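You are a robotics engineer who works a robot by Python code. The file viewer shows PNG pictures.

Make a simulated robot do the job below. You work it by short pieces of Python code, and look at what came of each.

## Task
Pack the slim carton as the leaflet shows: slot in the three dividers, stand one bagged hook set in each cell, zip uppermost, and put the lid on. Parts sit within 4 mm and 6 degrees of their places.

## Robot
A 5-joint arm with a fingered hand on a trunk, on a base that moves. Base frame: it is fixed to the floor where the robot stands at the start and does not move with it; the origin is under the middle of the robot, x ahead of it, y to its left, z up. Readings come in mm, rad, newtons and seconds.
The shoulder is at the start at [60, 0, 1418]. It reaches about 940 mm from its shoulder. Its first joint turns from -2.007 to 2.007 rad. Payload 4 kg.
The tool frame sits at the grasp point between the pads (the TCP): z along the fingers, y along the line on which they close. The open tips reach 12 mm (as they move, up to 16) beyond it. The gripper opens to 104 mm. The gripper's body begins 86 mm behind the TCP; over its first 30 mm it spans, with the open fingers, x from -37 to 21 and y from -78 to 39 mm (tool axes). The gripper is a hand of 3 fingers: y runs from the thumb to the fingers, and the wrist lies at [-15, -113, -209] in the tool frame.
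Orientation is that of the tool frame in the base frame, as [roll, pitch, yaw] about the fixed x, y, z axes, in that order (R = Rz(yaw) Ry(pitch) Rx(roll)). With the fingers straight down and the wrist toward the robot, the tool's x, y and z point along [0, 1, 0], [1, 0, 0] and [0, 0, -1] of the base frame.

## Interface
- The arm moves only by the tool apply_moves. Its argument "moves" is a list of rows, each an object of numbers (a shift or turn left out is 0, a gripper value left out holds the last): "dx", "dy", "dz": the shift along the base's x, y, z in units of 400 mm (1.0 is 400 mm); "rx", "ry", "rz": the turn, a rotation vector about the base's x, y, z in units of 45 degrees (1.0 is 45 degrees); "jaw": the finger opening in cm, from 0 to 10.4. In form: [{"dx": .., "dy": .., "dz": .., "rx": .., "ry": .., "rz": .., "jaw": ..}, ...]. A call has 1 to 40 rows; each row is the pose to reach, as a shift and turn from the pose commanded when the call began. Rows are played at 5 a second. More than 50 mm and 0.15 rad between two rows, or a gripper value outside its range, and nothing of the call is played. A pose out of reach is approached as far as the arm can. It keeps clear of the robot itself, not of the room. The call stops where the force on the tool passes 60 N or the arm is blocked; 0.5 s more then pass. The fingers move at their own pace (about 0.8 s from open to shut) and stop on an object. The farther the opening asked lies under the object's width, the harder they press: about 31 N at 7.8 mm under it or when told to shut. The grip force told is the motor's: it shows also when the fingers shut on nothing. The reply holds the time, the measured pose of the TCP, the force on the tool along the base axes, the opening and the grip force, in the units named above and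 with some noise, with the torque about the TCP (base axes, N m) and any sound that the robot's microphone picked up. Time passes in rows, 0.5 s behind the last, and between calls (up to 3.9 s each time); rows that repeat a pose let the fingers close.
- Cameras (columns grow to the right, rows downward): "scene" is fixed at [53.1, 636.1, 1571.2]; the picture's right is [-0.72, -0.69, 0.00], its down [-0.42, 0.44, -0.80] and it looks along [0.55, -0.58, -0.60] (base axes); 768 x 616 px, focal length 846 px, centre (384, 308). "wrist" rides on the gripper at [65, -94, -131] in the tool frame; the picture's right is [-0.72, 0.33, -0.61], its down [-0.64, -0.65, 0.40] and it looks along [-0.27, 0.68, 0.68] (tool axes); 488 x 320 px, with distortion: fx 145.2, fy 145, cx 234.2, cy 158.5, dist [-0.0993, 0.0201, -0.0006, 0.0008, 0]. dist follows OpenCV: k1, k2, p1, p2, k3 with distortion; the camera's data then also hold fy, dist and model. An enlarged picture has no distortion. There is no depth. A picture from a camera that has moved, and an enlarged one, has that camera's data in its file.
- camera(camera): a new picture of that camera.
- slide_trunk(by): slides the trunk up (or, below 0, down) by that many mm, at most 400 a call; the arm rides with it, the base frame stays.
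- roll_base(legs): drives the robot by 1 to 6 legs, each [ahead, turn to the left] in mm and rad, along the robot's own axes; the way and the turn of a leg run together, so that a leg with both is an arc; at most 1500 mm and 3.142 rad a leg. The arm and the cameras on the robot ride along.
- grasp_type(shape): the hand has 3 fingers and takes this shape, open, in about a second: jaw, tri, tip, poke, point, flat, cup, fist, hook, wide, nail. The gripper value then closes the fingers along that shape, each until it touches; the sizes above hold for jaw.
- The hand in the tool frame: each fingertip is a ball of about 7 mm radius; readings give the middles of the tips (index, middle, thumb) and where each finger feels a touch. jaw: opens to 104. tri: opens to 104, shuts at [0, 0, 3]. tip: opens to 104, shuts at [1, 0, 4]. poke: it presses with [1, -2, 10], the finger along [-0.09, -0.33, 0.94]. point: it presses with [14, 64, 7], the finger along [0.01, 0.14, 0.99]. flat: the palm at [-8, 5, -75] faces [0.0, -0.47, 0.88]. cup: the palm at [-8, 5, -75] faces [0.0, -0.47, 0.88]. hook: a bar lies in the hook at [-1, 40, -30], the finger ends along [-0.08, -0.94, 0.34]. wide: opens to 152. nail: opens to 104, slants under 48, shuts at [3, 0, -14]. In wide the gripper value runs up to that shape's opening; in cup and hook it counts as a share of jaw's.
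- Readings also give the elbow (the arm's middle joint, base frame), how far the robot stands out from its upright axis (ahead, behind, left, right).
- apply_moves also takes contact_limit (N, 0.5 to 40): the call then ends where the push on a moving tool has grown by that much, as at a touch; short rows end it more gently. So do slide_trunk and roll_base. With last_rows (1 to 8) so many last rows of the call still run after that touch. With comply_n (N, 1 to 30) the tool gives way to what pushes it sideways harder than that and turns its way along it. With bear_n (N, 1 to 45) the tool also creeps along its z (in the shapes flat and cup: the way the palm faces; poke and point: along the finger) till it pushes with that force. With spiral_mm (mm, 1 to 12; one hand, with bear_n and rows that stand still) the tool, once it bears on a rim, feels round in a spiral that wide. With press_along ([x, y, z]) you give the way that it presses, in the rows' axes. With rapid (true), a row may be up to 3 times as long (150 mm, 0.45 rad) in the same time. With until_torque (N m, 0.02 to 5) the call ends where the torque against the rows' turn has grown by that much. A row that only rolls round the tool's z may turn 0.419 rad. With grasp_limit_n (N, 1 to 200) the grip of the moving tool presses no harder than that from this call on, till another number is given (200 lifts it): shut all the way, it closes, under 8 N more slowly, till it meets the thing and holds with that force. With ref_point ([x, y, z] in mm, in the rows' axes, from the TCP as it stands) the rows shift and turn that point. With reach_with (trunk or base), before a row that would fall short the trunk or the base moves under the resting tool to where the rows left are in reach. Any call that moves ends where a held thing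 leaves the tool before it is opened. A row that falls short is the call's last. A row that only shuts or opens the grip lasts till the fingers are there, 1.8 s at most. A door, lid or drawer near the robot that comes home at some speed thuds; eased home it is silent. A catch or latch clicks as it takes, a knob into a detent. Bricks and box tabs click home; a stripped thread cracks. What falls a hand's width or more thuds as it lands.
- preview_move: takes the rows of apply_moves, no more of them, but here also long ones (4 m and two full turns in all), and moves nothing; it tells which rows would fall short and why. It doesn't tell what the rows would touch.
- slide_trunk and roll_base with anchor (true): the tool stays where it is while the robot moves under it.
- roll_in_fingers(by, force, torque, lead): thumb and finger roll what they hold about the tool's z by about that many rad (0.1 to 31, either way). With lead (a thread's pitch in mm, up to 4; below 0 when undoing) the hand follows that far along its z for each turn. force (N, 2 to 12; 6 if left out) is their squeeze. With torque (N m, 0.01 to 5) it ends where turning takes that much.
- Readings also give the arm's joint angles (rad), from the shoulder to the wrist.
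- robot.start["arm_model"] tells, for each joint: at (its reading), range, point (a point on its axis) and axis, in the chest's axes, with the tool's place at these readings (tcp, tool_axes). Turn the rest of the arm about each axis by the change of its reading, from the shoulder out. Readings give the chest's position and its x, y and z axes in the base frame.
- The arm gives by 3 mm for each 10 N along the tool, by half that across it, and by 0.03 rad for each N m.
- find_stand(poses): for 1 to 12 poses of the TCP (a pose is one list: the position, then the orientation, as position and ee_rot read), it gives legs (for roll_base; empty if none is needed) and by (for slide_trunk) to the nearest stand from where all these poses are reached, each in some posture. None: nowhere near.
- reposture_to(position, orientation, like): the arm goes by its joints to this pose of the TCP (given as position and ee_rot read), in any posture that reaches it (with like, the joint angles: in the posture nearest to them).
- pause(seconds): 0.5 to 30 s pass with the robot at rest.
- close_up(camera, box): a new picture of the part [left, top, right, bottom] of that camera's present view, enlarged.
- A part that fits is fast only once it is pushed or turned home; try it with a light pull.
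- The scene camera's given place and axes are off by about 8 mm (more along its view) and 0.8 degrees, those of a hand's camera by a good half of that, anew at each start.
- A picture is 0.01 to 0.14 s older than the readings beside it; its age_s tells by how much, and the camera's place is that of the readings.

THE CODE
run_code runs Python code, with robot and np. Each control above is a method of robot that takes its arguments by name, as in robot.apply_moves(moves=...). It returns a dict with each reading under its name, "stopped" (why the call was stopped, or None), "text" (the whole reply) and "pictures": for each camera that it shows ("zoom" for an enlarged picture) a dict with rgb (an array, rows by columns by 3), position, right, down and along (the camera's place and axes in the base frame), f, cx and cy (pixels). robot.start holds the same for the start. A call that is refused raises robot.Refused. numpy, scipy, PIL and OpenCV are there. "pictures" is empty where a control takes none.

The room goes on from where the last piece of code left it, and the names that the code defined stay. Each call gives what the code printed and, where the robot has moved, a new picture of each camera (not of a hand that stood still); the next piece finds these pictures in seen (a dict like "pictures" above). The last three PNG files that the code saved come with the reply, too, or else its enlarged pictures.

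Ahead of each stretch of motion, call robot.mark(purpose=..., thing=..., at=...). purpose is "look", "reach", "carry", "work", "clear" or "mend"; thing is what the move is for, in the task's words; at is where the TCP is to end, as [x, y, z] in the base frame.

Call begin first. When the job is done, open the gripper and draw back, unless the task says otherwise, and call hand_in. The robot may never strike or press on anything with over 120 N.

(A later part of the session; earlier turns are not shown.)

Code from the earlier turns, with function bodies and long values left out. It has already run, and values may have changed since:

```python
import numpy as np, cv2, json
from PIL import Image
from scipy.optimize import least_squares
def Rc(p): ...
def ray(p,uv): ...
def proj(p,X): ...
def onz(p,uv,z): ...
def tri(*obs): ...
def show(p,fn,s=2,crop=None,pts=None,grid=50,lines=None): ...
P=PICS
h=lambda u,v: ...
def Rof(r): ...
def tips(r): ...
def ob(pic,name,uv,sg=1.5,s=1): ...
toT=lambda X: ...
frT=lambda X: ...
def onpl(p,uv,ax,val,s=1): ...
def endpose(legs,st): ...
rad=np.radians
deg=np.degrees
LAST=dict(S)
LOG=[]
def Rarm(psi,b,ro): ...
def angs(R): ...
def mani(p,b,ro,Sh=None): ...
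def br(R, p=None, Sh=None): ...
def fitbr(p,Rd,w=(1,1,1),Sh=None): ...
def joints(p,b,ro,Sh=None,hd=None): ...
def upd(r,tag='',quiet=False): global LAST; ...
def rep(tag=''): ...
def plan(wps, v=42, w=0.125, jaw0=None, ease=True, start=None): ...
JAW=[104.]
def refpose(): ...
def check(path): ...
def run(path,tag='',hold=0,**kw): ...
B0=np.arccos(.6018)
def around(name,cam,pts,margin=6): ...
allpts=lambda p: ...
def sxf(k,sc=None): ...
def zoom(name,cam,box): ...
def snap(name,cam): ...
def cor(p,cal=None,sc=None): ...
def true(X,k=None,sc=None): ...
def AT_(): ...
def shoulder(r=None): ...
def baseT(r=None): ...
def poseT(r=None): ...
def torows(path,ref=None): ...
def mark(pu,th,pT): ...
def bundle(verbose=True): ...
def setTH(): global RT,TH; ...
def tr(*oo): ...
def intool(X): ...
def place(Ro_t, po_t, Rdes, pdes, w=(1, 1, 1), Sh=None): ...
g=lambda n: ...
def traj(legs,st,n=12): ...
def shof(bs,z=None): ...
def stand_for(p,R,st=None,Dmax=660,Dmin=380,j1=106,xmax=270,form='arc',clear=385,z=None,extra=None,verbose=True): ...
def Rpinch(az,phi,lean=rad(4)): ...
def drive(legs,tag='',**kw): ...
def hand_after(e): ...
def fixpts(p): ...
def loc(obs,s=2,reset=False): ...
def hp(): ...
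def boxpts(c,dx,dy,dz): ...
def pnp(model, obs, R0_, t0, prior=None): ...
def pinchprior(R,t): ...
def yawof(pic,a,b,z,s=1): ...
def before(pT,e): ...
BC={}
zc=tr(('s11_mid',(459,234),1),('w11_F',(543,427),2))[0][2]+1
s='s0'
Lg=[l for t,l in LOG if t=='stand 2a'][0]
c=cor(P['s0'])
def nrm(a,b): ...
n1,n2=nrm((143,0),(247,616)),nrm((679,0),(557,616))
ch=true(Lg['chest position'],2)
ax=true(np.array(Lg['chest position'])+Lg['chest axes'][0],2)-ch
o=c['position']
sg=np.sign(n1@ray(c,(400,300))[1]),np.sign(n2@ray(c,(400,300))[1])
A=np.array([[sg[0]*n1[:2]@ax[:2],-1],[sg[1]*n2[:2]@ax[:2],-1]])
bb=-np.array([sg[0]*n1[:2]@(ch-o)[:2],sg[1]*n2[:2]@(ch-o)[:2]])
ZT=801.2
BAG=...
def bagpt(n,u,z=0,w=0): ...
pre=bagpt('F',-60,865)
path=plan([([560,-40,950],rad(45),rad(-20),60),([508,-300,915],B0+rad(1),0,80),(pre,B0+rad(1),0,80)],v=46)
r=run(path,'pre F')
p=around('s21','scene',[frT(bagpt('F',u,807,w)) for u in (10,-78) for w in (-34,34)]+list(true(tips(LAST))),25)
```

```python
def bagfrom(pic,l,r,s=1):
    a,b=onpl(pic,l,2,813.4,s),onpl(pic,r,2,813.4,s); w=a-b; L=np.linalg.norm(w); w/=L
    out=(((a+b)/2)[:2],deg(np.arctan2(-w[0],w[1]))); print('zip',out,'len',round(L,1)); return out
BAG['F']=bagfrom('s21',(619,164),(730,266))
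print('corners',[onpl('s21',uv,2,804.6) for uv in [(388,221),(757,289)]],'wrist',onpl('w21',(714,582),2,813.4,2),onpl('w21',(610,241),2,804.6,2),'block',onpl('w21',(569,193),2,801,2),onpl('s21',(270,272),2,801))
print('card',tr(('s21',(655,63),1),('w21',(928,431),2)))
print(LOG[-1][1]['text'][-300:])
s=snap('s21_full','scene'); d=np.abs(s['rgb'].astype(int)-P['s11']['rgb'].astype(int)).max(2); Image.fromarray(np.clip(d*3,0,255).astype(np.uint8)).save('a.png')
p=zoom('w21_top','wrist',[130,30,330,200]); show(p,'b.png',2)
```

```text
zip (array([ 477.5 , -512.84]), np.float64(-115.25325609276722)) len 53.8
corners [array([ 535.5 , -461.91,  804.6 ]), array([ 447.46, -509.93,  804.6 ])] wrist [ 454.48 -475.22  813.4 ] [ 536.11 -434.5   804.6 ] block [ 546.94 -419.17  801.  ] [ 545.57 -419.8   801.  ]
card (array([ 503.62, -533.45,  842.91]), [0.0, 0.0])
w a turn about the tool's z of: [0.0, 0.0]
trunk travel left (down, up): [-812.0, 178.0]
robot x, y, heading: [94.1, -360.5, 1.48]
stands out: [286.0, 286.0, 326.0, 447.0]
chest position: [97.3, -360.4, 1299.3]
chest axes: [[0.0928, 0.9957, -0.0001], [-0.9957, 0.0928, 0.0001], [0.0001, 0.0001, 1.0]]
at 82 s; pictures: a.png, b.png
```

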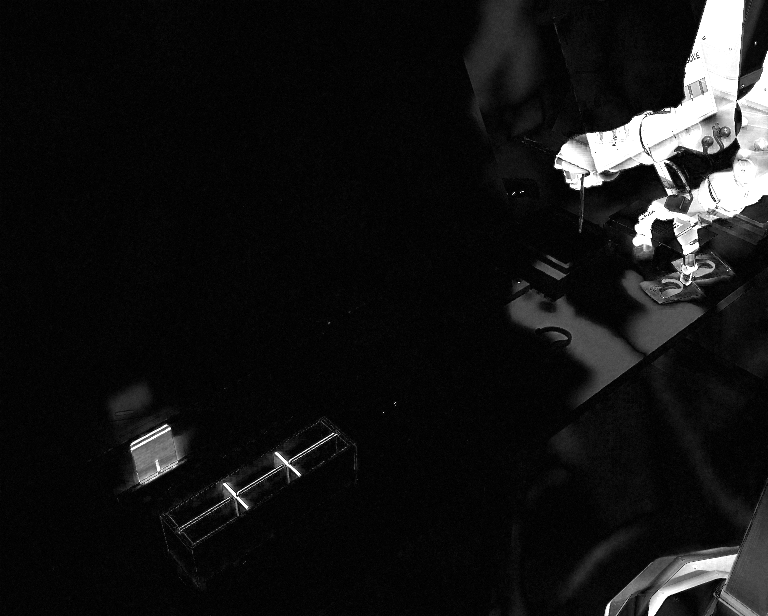

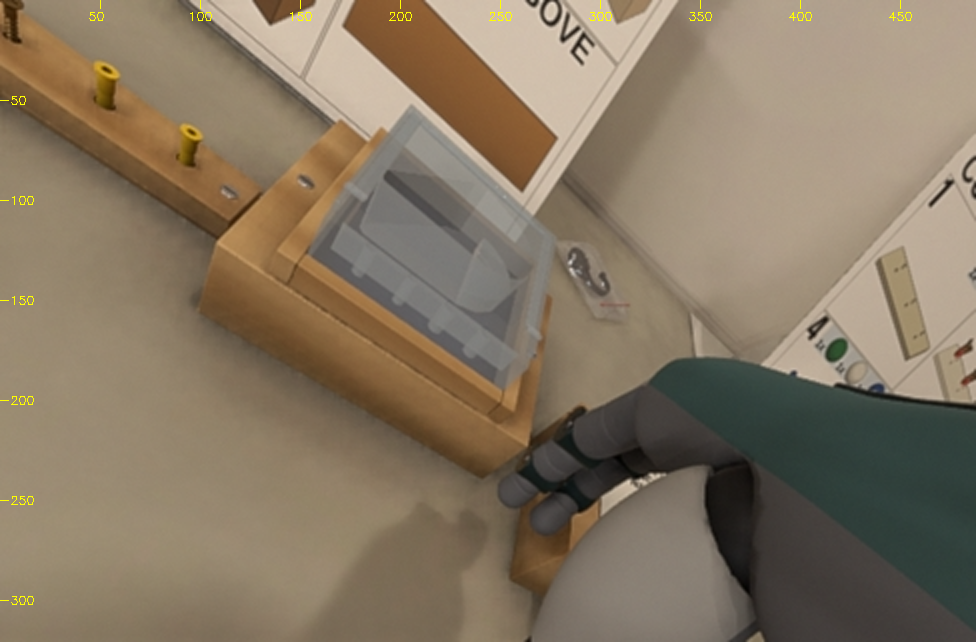

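```python
print(tr(('s21',(730,266),1),('w21',(714,582),2)),tr(('s21',(388,221),1),('w21',(610,241),2)),tr(('s21',(757,289),1),('w21',(711,614),2)))
print(P['s21'].get('age_s'),P['w21'].get('age_s'))
p=zoom('w22','wrist',[215,165,320,275]); show(p,'a.png',2)
p=zoom('s22','scene',[640,215,768,318]); show(p,'b.png',1)
```

```text
(array([ 449.08, -474.56,  823.38]), [8.2, 8.2]) (array([ 508.39, -400.43,  848.2 ]), [3.1, 3.1]) (array([ 443.35, -483.45,  814.3 ]), [8.1, 8.1])
0.021 0.05
at 82 s; pictures: a.png, b.png
```

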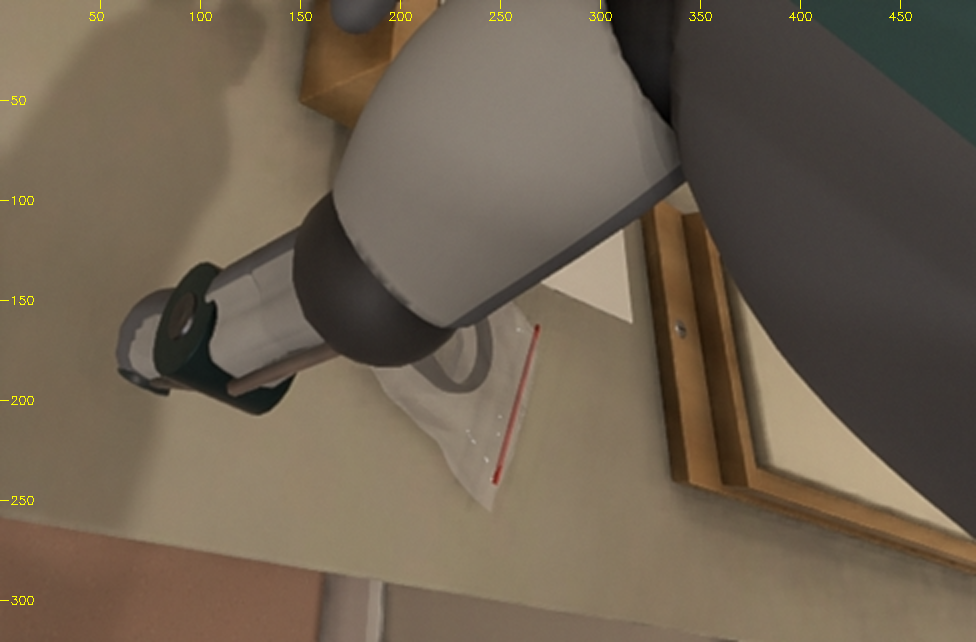

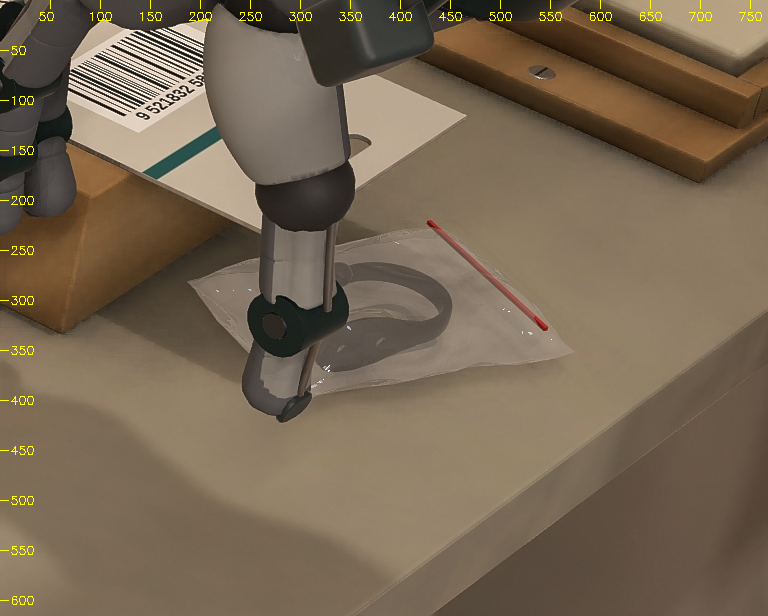

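```python
bagfrom('w22',(538,325),(495,484),2); BAG['F']=bagfrom('s22',(429,222),(546,328))
THB=np.array([0.2,-48.2,3.5])
def tcp_for(pt,tool_pt,b,ro,Sh=None):
    p=np.array(pt,float)
    for _ in range(4): p=np.array(pt)-mani(p,b,ro,Sh)[0]@tool_pt
    return p
bd=rad(20); e=endpose([[0,rad(-11)]],baseT())
dp=np.array([485,-459,872.]); q=tcp_for(dp,THB,bd,0,shof(e)); print(q,joints(q,bd,0,shof(e),e[2]))
mark('mend','bagged hook set',q)
path=plan([(before(q,e),bd,0,80)],v=30); check(path)
r=run(path,'tilt')
r=drive([[0,rad(-11)]],'turn')
print(toT(true(tips(LAST))))
p=around('s23','scene',[frT(bagpt('F',u,807,w)) for u in (10,-78) for w in (-34,34)]+list(true(tips(LAST))),20); show(p,'b.png',1,pts=proj(cor(p),true(tips(LAST))))
p=around('w23','wrist',[frT(bagpt('F',u,807,w)) for u in (10,-78) for w in (-34,34)]+[frT([545,-420,840]),frT([505,-446,841])]+list(true(tips(LAST))),8); show(p,'a.png',2,pts=proj(cor(p),frT([bagpt('F',0,813.4,27),bagpt('F',0,813.4,-27),bagpt('F',-34.5,809.7,15.5),[545.5,-420,801],[504,-445,842]])))
```

```text
zip (array([ 477.98, -511.89]), np.float64(-114.69787809857462)) len 54.1
zip (array([ 477.48, -512.67]), np.float64(-114.79050765952003)) len 53.4
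[ 518.91 -477.27  901.19] (array([ 1.86,  1.31,  2.29, -1.68,  0.  ]), np.float64(356.06931313283604))
rows 7 jmin [ 1.81  1.09  2.29 -1.68  0.  ] jmax [ 1.86  1.31  2.33 -0.94  0.01]
   preview: every row is in reach
fingertips at the last pose, as now bent (base frame): [[542.0, -455.0, 926.0], [535.0, -472.0, 926.0], [465.0, -431.0, 876.0]]
[tilt] t=84.4 stop=None pT=[ 535.1  -401.36  903.1 ] b=20.2 ro=-0.2 off=-0.35 F=[ 1.1   0.09 -0.7 ] M=[-0.02 -0.02  0.02] open=79.2 grip=0.0 base=[ 126.27 -350.71],89.5 sh=[ 126.77 -290.71 1299.21]
     joints allow a turn about the tool's z of: [0.0, 0.0]
[turn] t=85.6 stop=None pT=[ 517.83 -479.4   902.9 ] b=20.1 ro=-0.3 off=-0.10 F=[-0.18 -0.22 -0.3 ] M=[-0.01 -0.02  0.03] open=79.2 grip=0.0 base=[ 126.26 -350.61],78.5 sh=[ 138.23 -291.82 1299.2 ]
[[ 557.14 -493.71  924.85]
 [ 549.07 -509.58  924.49]
 [ 483.87 -461.08  873.8 ]]
at 86 s; pictures: scene, wrist, b.png, a.png
```

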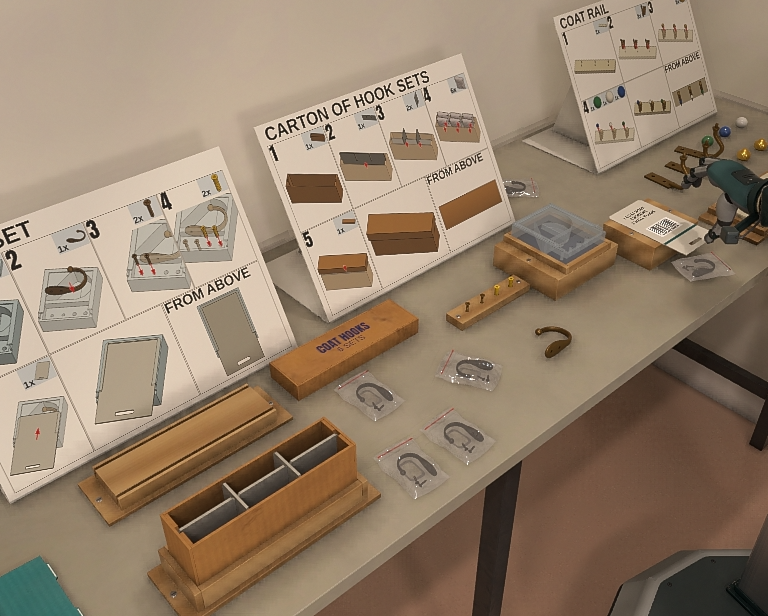

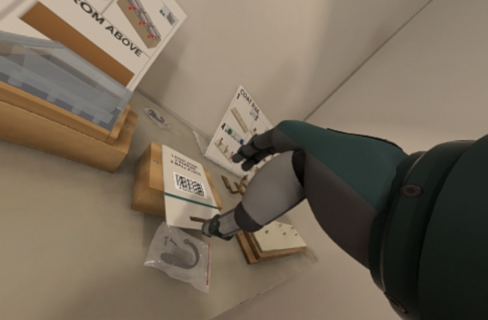

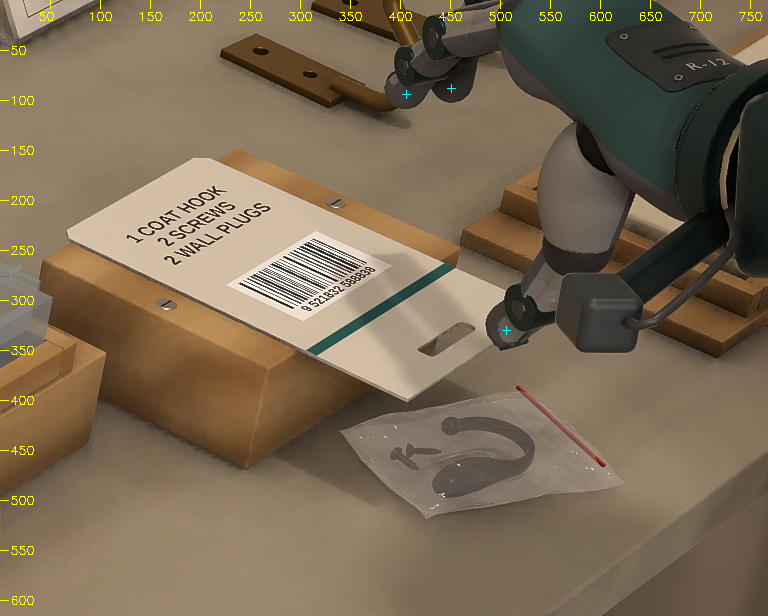

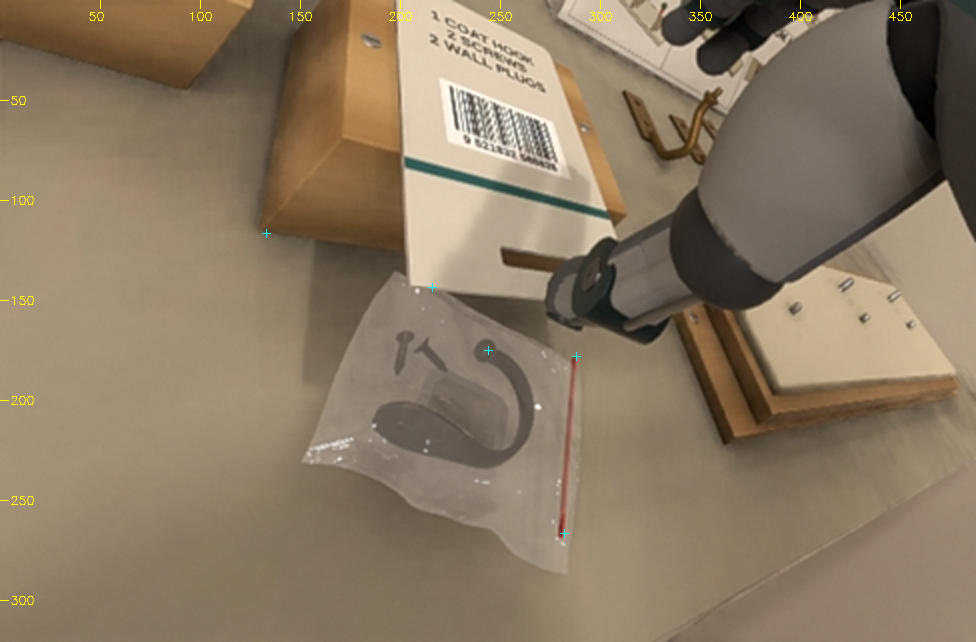

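```python
print('card corner',tr(('s23',(408,401),1),('w23',(409,286),2)))
q=tcp_for([485,-459,816],THB,bd,0)
mark('mend','bagged hook set',q)
path=plan([(q,bd,0,80)],v=6,ease=False)
r=run(path,'touch F',contact_limit=2.5)
print(toT(true(tips(LAST))),r['fingertips'])
```

```text
card corner (array([ 499.64, -434.99,  847.31]), [0.1, 0.1])
[touch F] t=88.3 stop=stopped in row 10: the force on the tool changed by as much as was asked; the commanded pose now lies on the row's line, as far along as the tool got pT=[ 517.66 -477.41  857.7 ] b=20.3 ro=-0.2 off=0.01 F=[1.23 0.91 0.9 ] M=[0.01 0.06 0.02] open=79.4 grip=0.0 base=[ 125.85 -350.54],78.5 sh=[ 137.76 -291.74 1299.2 ]
     touch: [-, -, [4.2, -53.0, 11.1]] | joints allow a turn about the tool's z of: [0.0, 0.0] | stopped in row 10: the force on the tool changed by as much as was asked; the commanded pose now lies on the row's line, as far along as the tool got
[[ 557.09 -491.57  879.53]
 [ 549.1  -507.48  879.15]
 [ 483.9  -459.6   830.35]] [[5.9, 46.7, 4.0], [-11.9, 46.8, 4.6], [0.0, -46.9, 2.4]]
at 88 s; pictures: scene, wrist
```

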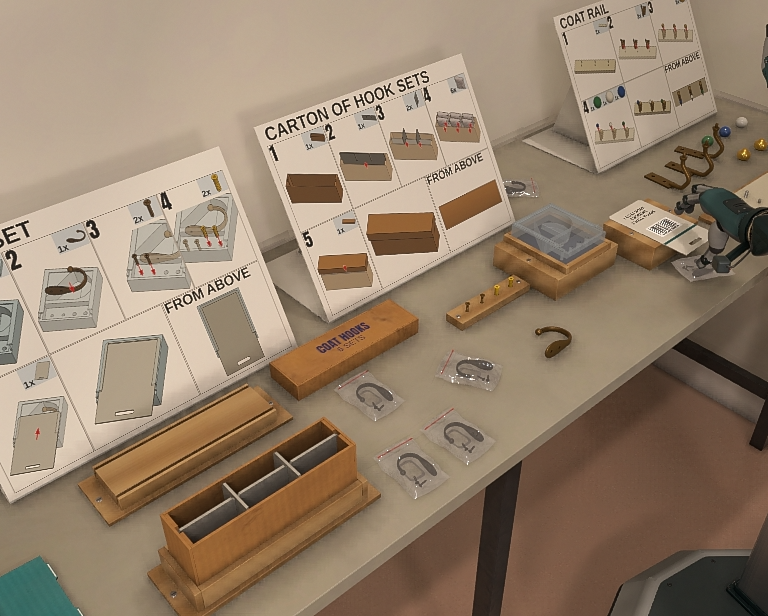

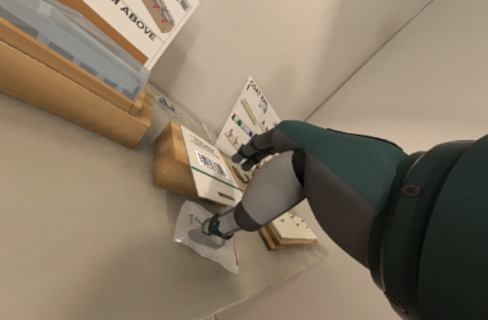

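```python
p,R=refpose(); b,ro,_=br(R,p); t0=p+R@THB
q=tcp_for(t0+[0,30,0],THB,b,ro)
mark('mend','bagged hook set',q)
path=[(p,R,80.,b,ro)]*3+plan([(q,b,ro,80)],v=6,ease=False)
r=run(path,'drag F',bear_n=3,press_along=[0,0,-1])
print(toT(true(tips(LAST))),r['fingertips'])
p=around('w24','wrist',[frT(bagpt('F',u,807,w)+[0,25,0]) for u in (15,-80) for w in (-36,36)]+[frT([545,-420,840]),frT([505,-446,841])],8); show(p,'a.png',2,pts=proj(cor(p),frT([bagpt('F',0,813.4,27),bagpt('F',0,813.4,-27),bagpt('F',-34.5,809.7,15.5),[545.5,-420,801]])))
```

```text
[drag F] t=90.6 stop=None pT=[ 519.18 -444.36  855.7 ] b=20.2 ro=0.0 off=-0.12 F=[ 0.12 -0.19  0.6 ] M=[-0.03 -0.    0.01] open=82.0 grip=0.1 base=[ 126.27 -350.81],78.5 sh=[ 138.19 -292.   1299.21]
     joints allow a turn about the tool's z of: [0.0, 0.0]
[[ 559.44 -455.8   877.6 ]
 [ 552.59 -472.24  877.15]
 [ 483.95 -428.38  827.49]] [[5.9, 46.7, 4.0], [-11.9, 46.8, 4.6], [0.3, -47.8, 2.8]]
at 91 s; pictures: scene, wrist, a.png
```

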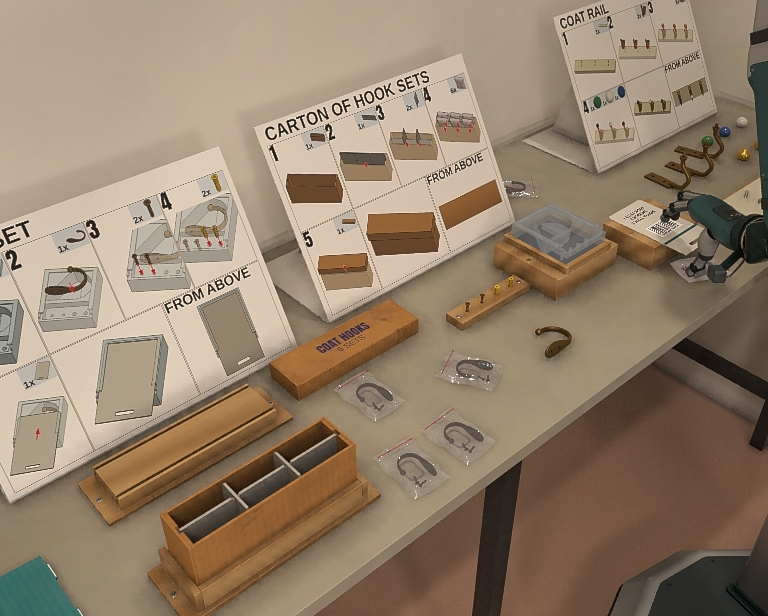

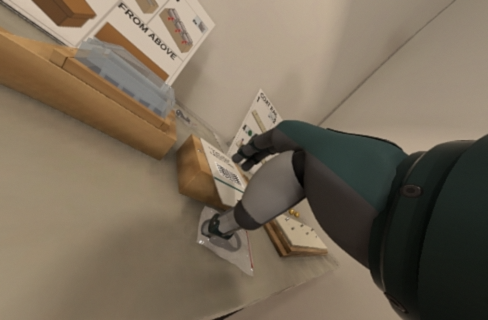

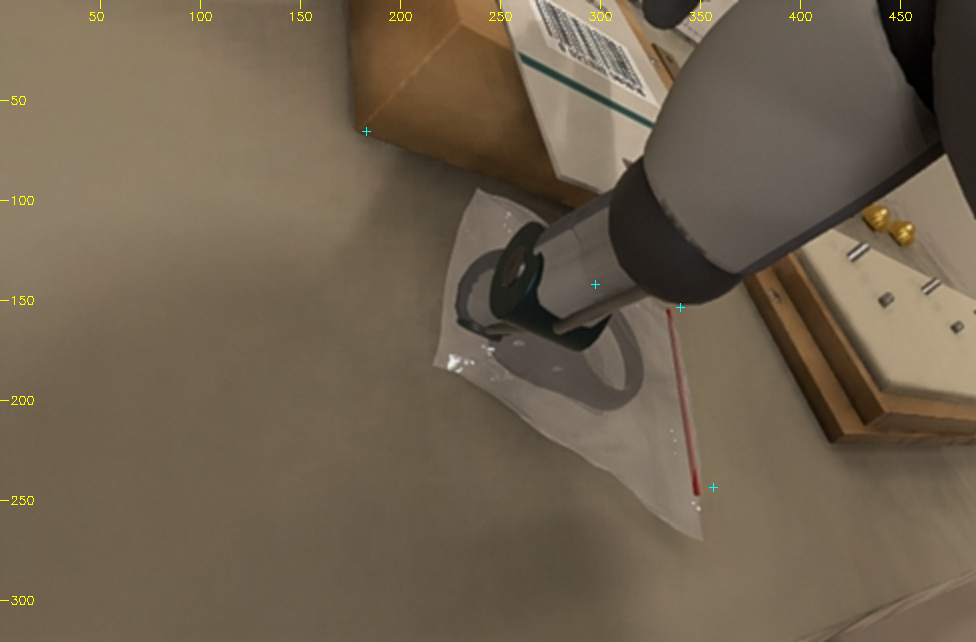

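```python
BAG['F']=bagfrom('w24',(668,309),(697,495),2)
PK=np.array([1,0,3.])
q0=tcp_for([474,-455,868],PK,bd,0)
mark('mend','bagged hook set',q0)
r=run(plan([(hp()+[-12,0,14],bd,0,80),(q0,bd,0,80)],v=25),'back')
r=upd(robot.grasp_type(shape='poke'),'poke'); print(r['fingertips'],r['opening']); print(toT(true(tips(LAST))))
p=around('s25','scene',[frT(bagpt('F',u,807,w)) for u in (10,-78) for w in (-34,34)]+list(true(tips(LAST))),25); show(p,'b.png',1,pts=proj(cor(p),true(tips(LAST))))
p=around('w25','wrist',[frT(bagpt('F',u,807,w)) for u in (10,-78) for w in (-34,34)]+list(true(tips(LAST))),20); show(p,'a.png',2,pts=proj(cor(p),true(tips(LAST))))
```

```text
zip (array([ 475.61, -505.  ]), np.float64(-115.0871530277397)) len 53.6
[back] t=91.7 stop=None pT=[ 471.86 -454.4   868.9 ] b=20.0 ro=-0.1 off=-0.19 F=[-0.73  0.34 -0.6 ] M=[-0.01 -0.   -0.02] open=80.6 grip=0.0 base=[ 126.17 -350.72],78.5 sh=[ 138.08 -291.91 1299.21]
     joints allow a turn about the tool's z of: [0.0, 0.0]
[poke] t=93.3 stop=None pT=[ 472.28 -454.66  868.8 ] b=19.9 ro=0.0 off=-0.74 F=[ 0.11 -0.09 -0.2 ] M=[-0.02 -0.01 -0.01] open=0.1 grip=0.1 base=[ 126.26 -350.61],78.5 sh=[ 138.17 -291.81 1299.2 ]
[[1.3, 2.7, 2.1], [-9.1, -4.0, -46.0], [11.9, 2.3, -36.8]] 0.1
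[[ 475.89 -455.15  868.51]
 [ 442.99 -448.92  905.19]
 [ 462.07 -435.41  900.84]]
at 93 s; pictures: scene, wrist, b.png, a.png
```

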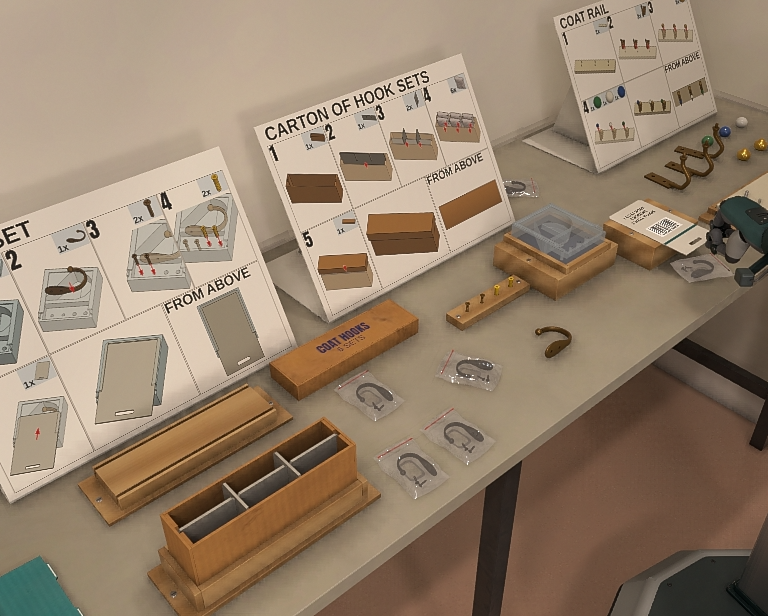

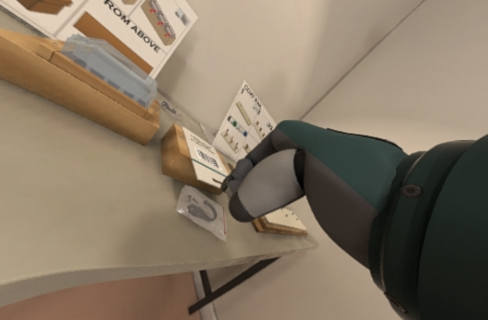

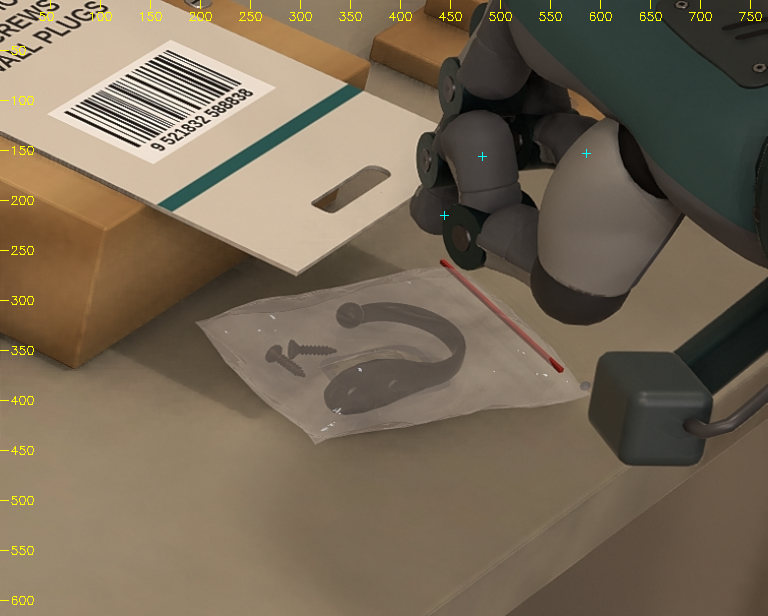

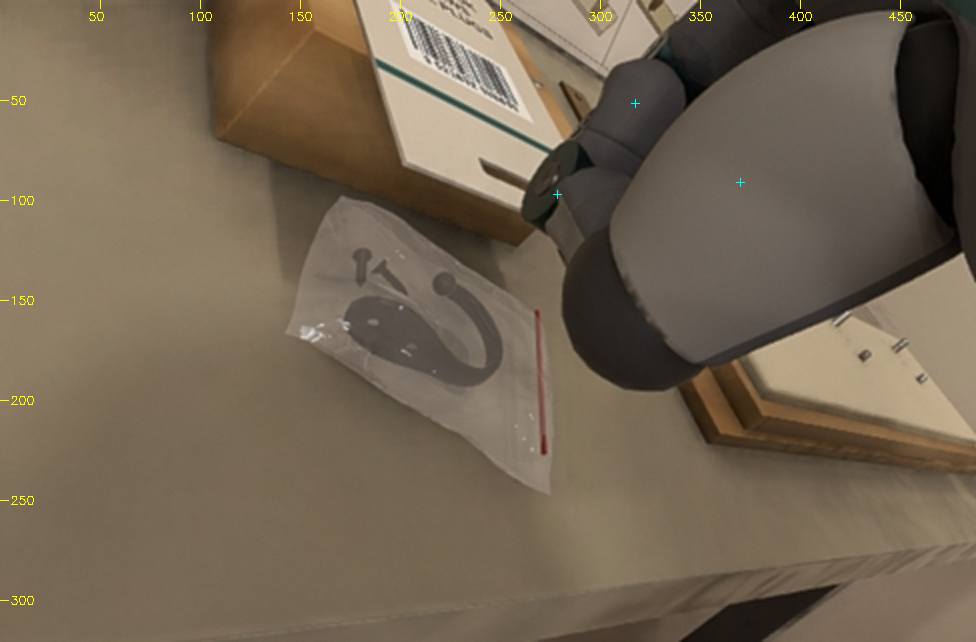

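```python
PK=np.array(LAST['fingertips'][0])
q=tcp_for([481,-461,816],PK,bd,0)
mark('mend','bagged hook set',q)
r=run(plan([(q+[0,0,25],bd,0,0),(q,bd,0,0)],v=6,ease=False,jaw0=0),'touch F',contact_limit=2.5)
print(toT(true(tips(LAST)))[0],r['fingertips'][0])
p,R=refpose(); b,ro,_=br(R,p); t0=p+R@PK
if r['stopped']:
    q=tcp_for(t0+[0,25,0],PK,b,ro)
    r=run([(p,R,0.,b,ro)]*3+plan([(q,b,ro,0)],v=6,ease=False),'drag F',bear_n=3,press_along=[0,0,-1])
    print(toT(true(tips(LAST)))[0],r['fingertips'][0])
p=around('w26','wrist',[frT(bagpt('F',u,807,w)+[0,20,0]) for u in (15,-80) for w in (-36,36)]+[frT([545,-420,840]),frT([505,-446,841])],8); show(p,'a.png',2,pts=proj(cor(p),frT([bagpt('F',0,813.4,27),bagpt('F',0,813.4,-27),bagpt('F',-34.5,809.7,15.5),[545.5,-420,801]])))
```

```text
[touch F] t=96.0 stop=stopped in row 9: the force on the tool changed by as much as was asked; the commanded pose now lies on the row's line, as far along as the tool got pT=[ 479.97 -461.33  826.3 ] b=19.8 ro=-0.2 off=-0.41 F=[-0.72  0.24  2.  ] M=[-0.02  0.01 -0.01] open=0.1 grip=0.0 base=[ 125.85 -350.54],78.5 sh=[ 137.76 -291.74 1299.2 ]
     touch: [[1.5, -1.7, 8.2], -, -] | joints allow a turn about the tool's z of: [0.0, 0.0] | stopped in row 9: the force on the tool changed by as much as was asked; the commanded pose now lies on the row's line, as far along as the tool got
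[ 482.94 -460.91  824.99] [1.8, 1.3, 2.4]
[drag F] t=98.0 stop=None pT=[ 478.36 -435.18  826.5 ] b=19.7 ro=0.0 off=-0.68 F=[-1.32  0.19  3.6 ] M=[ 0.01 -0.03  0.02] open=0.1 grip=0.0 base=[ 126.05 -350.53],78.5 sh=[ 137.96 -291.72 1299.3 ]
     touch: [[2.1, -2.1, 6.8], -, -] | joints allow a turn about the tool's z of: [0.0, 0.0]
[ 481.49 -433.91  824.28] [2.5, 0.7, 3.1]
at 98 s; pictures: scene, wrist, a.png
```

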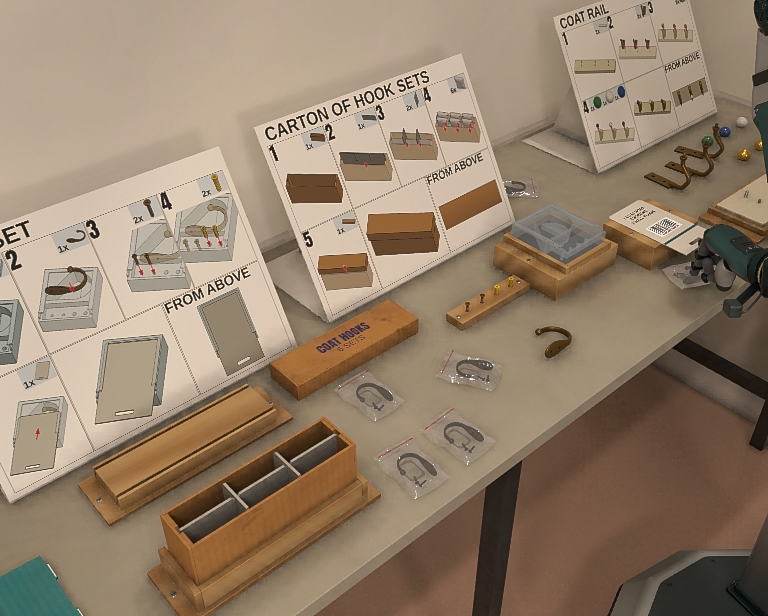

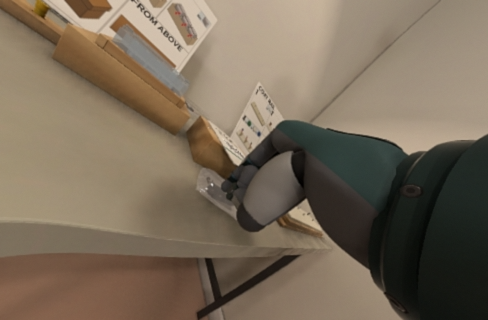

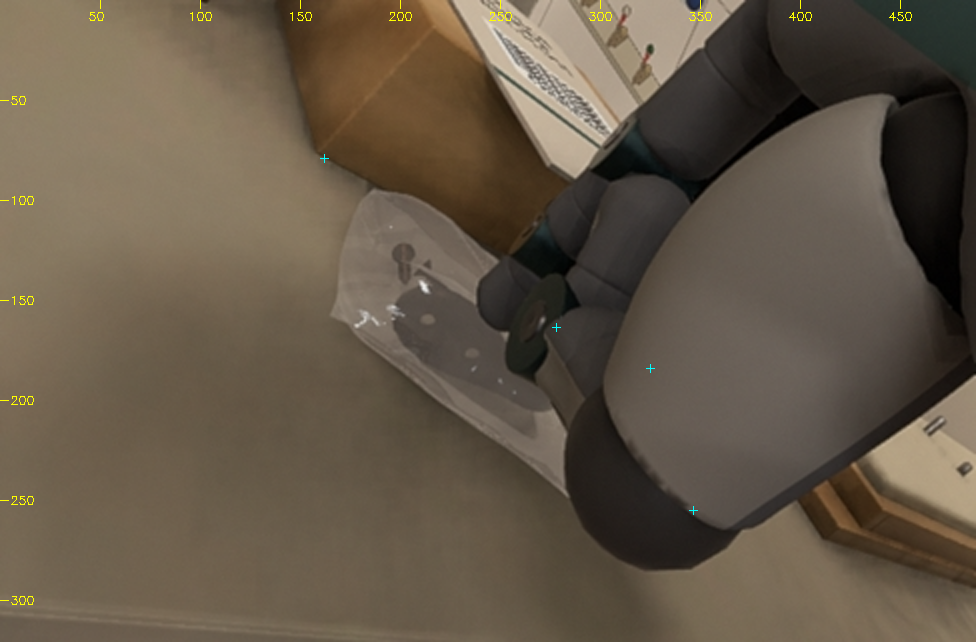

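```python
p,R=refpose(); b,ro,_=br(R,p); t0=p+R@PK
q1=tcp_for(t0+[0,45,0],PK,b,ro); q2=tcp_for(t0+[16,108,0],PK,b,ro)
mark('mend','bagged hook set',q2)
r=run(plan([(q1,b,ro,0),(q2,b,ro,0)],v=12),'drag F',bear_n=3,press_along=[0,0,-1])
print(toT(true(tips(LAST)))[0])
q=np.array([490,-362,880.])
r=run(plan([(hp()+[0,0,18],b,ro,0),(q,B0-rad(4),rad(5),0)],v=25),'up')
mark('reach','bagged hook set',q)
r=upd(robot.grasp_type(shape='jaw'),'jaw'); JAW[0]=104
p=around('s27','scene',[frT(bagpt('F',u,807,w)+[14,133,0]) for u in (10,-78) for w in (-34,34)],18); show(p,'b.png',1)
p=around('w27','wrist',[frT(bagpt('F',u,807,w)+[14,133,0]) for u in (10,-78) for w in (-34,34)]+[frT([545,-420,801])],8); show(p,'a.png',2)
```

```text
[drag F] t=100.7 stop=None pT=[ 493.37 -329.33  827.3 ] b=19.8 ro=-0.1 off=-0.41 F=[-0.52  0.16  3.2 ] M=[-0.03  0.02  0.  ] open=0.1 grip=0.0 base=[ 125.97 -350.73],78.5 sh=[ 137.88 -291.93 1299.21]
     touch: [[1.5, -1.7, 7.3], -, -] | joints allow a turn about the tool's z of: [0.0, 0.0]
[ 495.87 -327.38  825.97]
[up] t=102.6 stop=None pT=[ 489.47 -361.48  879.4 ] b=48.9 ro=5.1 off=-0.08 F=[0.69 0.16 0.1 ] M=[-0.01  0.02 -0.02] open=0.1 grip=0.0 base=[ 126.25 -350.51],78.5 sh=[ 138.16 -291.71 1299.19]
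     joints allow a turn about the tool's z of: [0.0, 0.0]
[jaw] t=103.5 stop=None pT=[ 489.4  -361.78  879.2 ] b=48.8 ro=4.8 off=0.12 F=[0.46 0.44 1.4 ] M=[ 0.02 -0.02  0.01] open=97.5 grip=0.0 base=[ 126.26 -350.61],78.5 sh=[ 138.17 -291.81 1299.2 ]
at 104 s; pictures: scene, wrist, b.png, a.png
```

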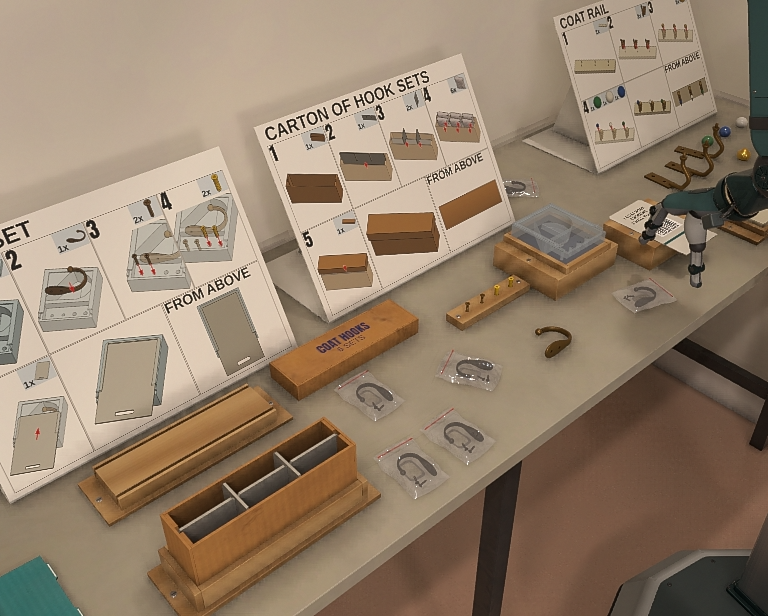

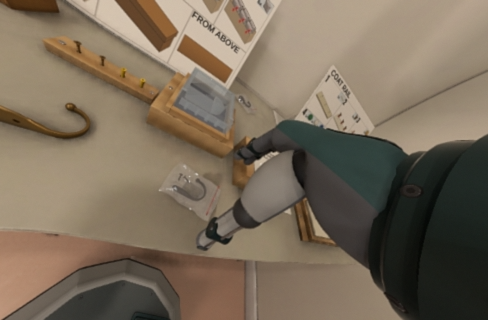

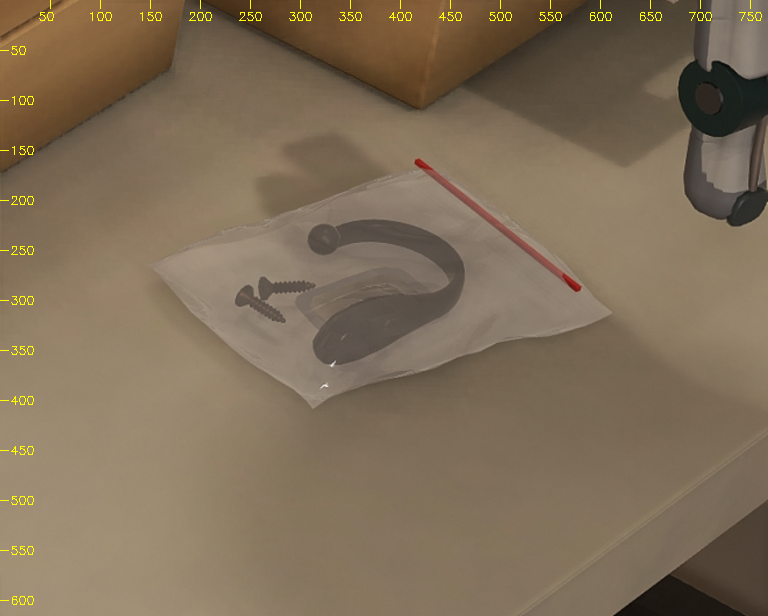

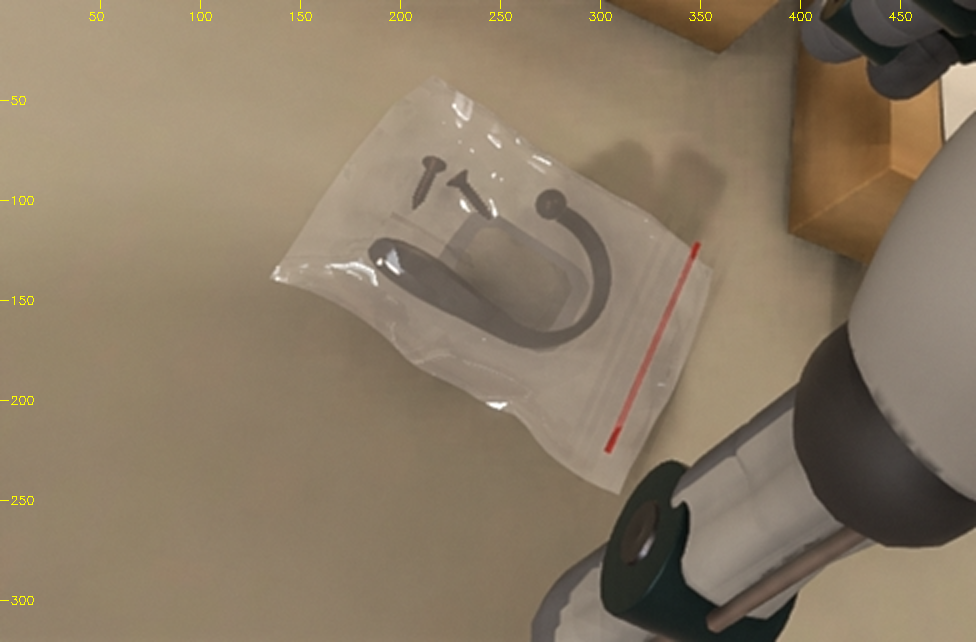

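```python
bagfrom('s27',(416,161),(580,289)); BAG['F']=bagfrom('w27',(698,243),(607,452),2)
def Rbag(uaz,s,phi,skew=0):
    a=rad(uaz+skew); u=np.array([np.cos(a),np.sin(a),0]); y=s*np.array([-np.sin(a),np.cos(a),0]); z=-np.cos(phi)*np.array([0,0,1.])-np.sin(phi)*u
    return np.c_[np.cross(y,z),y,z]
def graspfit(n,s,u0=-13,phimax=20,phimin=-4,Sh=None,h=10.8):
    best=None
    for phi in np.arange(phimin,phimax+.1,.5):
        R=Rbag(BAG[n][1],s,rad(phi)); p=bagpt(n,u0+4*np.sin(rad(phi)),ZT+h+4.4*np.cos(rad(phi))+(11.5*np.sin(rad(phi)) if s*phi>0 and s>0 else 6*abs(np.sin(rad(phi)))))
        yv=R[:,1]; xh=np.cross(yv,[0,0,-1.])
        b,ro,_=br(R,p,Sh)
        f=lambda x:(lambda M:[M[2,1]*3,M[2,0]-R[2,0]])(mani(p,x[0],x[1],Sh)[0])
        x=least_squares(f,[b,ro]).x; M=mani(p,x[0],x[1],Sh)[0]; sk=deg(np.arcsin(np.cross(yv,M[:,1])[2]))
        if best is None or abs(sk)<abs(best[4]): best=(p,x[0],x[1],phi,sk)
    print('grasp',best[0],'b,ro',deg(best[1:3]),'phi',best[3],'skew',round(best[4],1),'joints',joints(best[0],best[1],best[2],Sh)); return best
gp,gb,gr,phi,sk=graspfit('F',1)
R=mani(gp,gb,gr)[0]
for n,t in dict(idx=[6,46,4],mid=[-11.5,46,4.5],thb=[0,-47,3],midPIP=[-24,66,-22],midbase=[-28,50,-60]).items(): print(n,gp+R@t)
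```

```text
zip (array([ 500.05, -377.58]), np.float64(-105.4972001980349)) len 54.0
zip (array([ 500.07, -376.08]), np.float64(-106.07395923640854)) len 54.3
grasp [ 503.63 -363.72  816.8 ] b,ro [52.95  3.32] phi 2.0 skew -0.3 joints (array([ 1.61,  1.24,  2.22, -0.96,  0.06]), np.float64(376.0232912262238))
idx [ 549.49 -370.83  813.01]
mid [ 544.55 -387.59  811.9 ]
thb [ 458.58 -350.34  813.8 ]
midPIP [ 559.94 -406.11  837.95]
midbase [ 543.09 -406.7   875.78]
at 104 s; pictures: none, as the robot has not moved
```

```python
mark('reach','bagged hook set',gp)
path=plan([(gp+[-2,0,32],gb,gr,82),(gp,gb,gr,78)],v=18)
path+= [(path[-1][0],path[-1][1],40.,gb,gr)]*2
r=run(path,'grasp F',grasp_limit_n=14); print(r['fingertips']); print(toT(true(tips(LAST))))
p=around('w28','wrist',[frT(bagpt('F',u,807,w)) for u in (10,-78) for w in (-34,34)]+list(true(tips(LAST))),10); show(p,'a.png',2)
p=around('s28','scene',[frT(bagpt('F',u,807,w)) for u in (10,-78) for w in (-34,34)],18); show(p,'b.png',1)
```

```text
[grasp F] t=106.7 stop=None pT=[ 505.33 -365.05  815.5 ] b=53.0 ro=3.7 off=-0.12 F=[1.4  0.12 1.7 ] M=[ 0.   -0.02  0.02] open=49.2 grip=5.2 base=[ 126.16 -350.62],78.5 sh=[ 138.07 -291.81 1299.3 ]
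     mean force: [-0.33, 0.01, 1.08] | touch: [[5.4, 26.8, 7.0], [-11.4, 27.3, 6.9], [1.1, -26.6, 5.3]] | joints allow a turn about the tool's z of: [0.0, 0.0]
[[6.5, 32.3, 4.4], [-10.4, 31.5, 4.1], [0.7, -31.2, 2.3]]
[[ 538.17 -368.04  811.32]
 [ 532.5  -383.98  811.  ]
 [ 475.7  -355.25  813.25]]
at 107 s; pictures: scene, wrist, a.png, b.png
```

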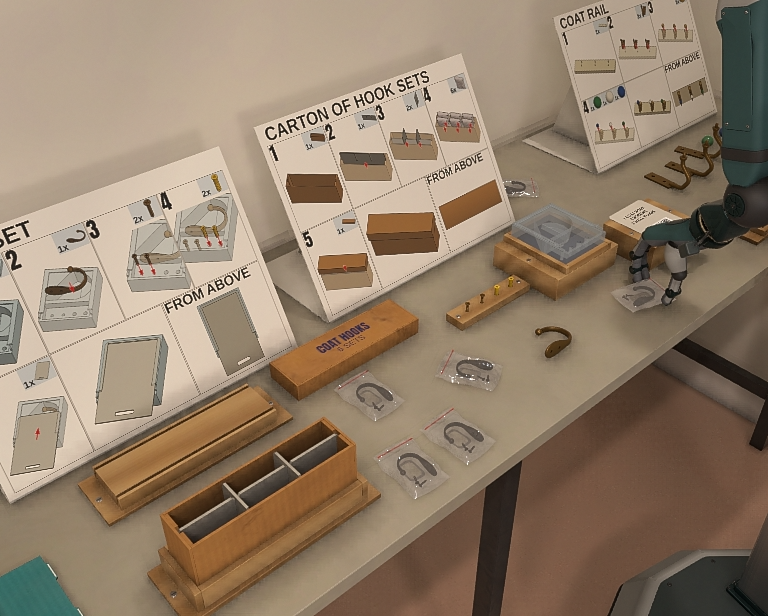

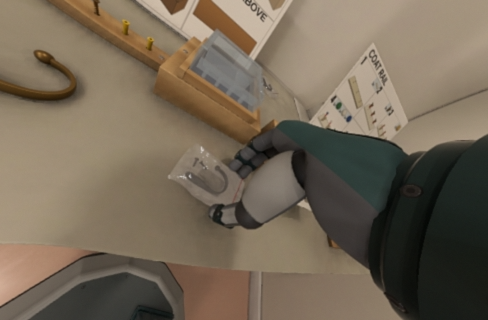

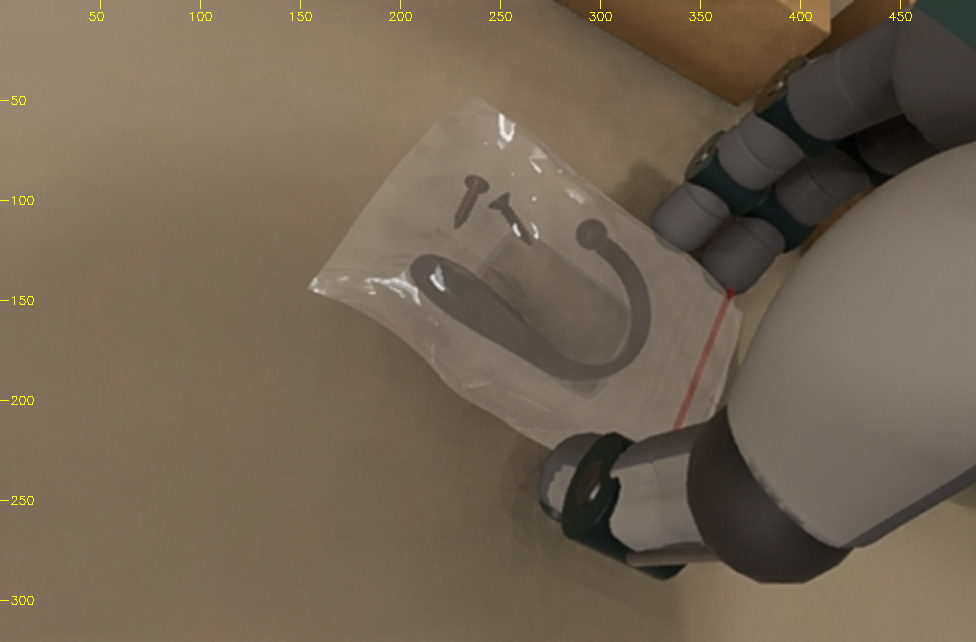

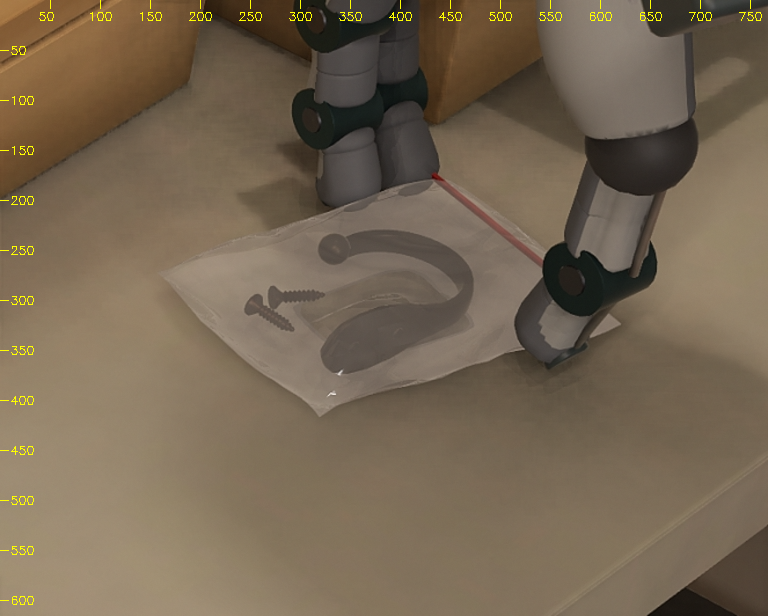

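```python
p,R=refpose(); b,ro,_=br(R,p)
mark('carry','bagged hook set',p+[0,0,25])
JAW[0]=0
path=[(p,R,0.,b,ro)]+plan([(p+[0,0,25],b,ro,0)],v=8)
r=run(path,'lift F',grasp_limit_n=14); print(r['fingertips'])
p=around('w29','wrist',[frT(bagpt('F',u,z,w)) for u in (10,-78) for w in (-34,34) for z in (805,835)],10); show(p,'a.png',2)
p=around('s29','scene',[frT(bagpt('F',u,z,w)) for u in (10,-78) for w in (-34,34) for z in (805,835)],14); show(p,'b.png',1)
```

```text
[lift F] t=108.3 stop=stopped in row 6: the held thing left the tool; the commanded pose is now the measured one pT=[ 504.84 -365.19  834.9 ] b=53.1 ro=3.6 off=-0.07 F=[0.46 0.54 0.4 ] M=[-0.02 -0.   -0.01] open=23.9 grip=0.1 base=[ 126.26 -350.61],78.5 sh=[ 138.17 -291.81 1299.2 ]
     joints allow a turn about the tool's z of: [0.0, 0.0] | stopped in row 6: the held thing left the tool; the commanded pose is now the measured one
[[5.8, 20.7, 4.5], [-11.3, 20.6, 3.6], [-0.8, -19.1, 3.1]]
at 109 s; pictures: scene, wrist, a.png, b.png
```

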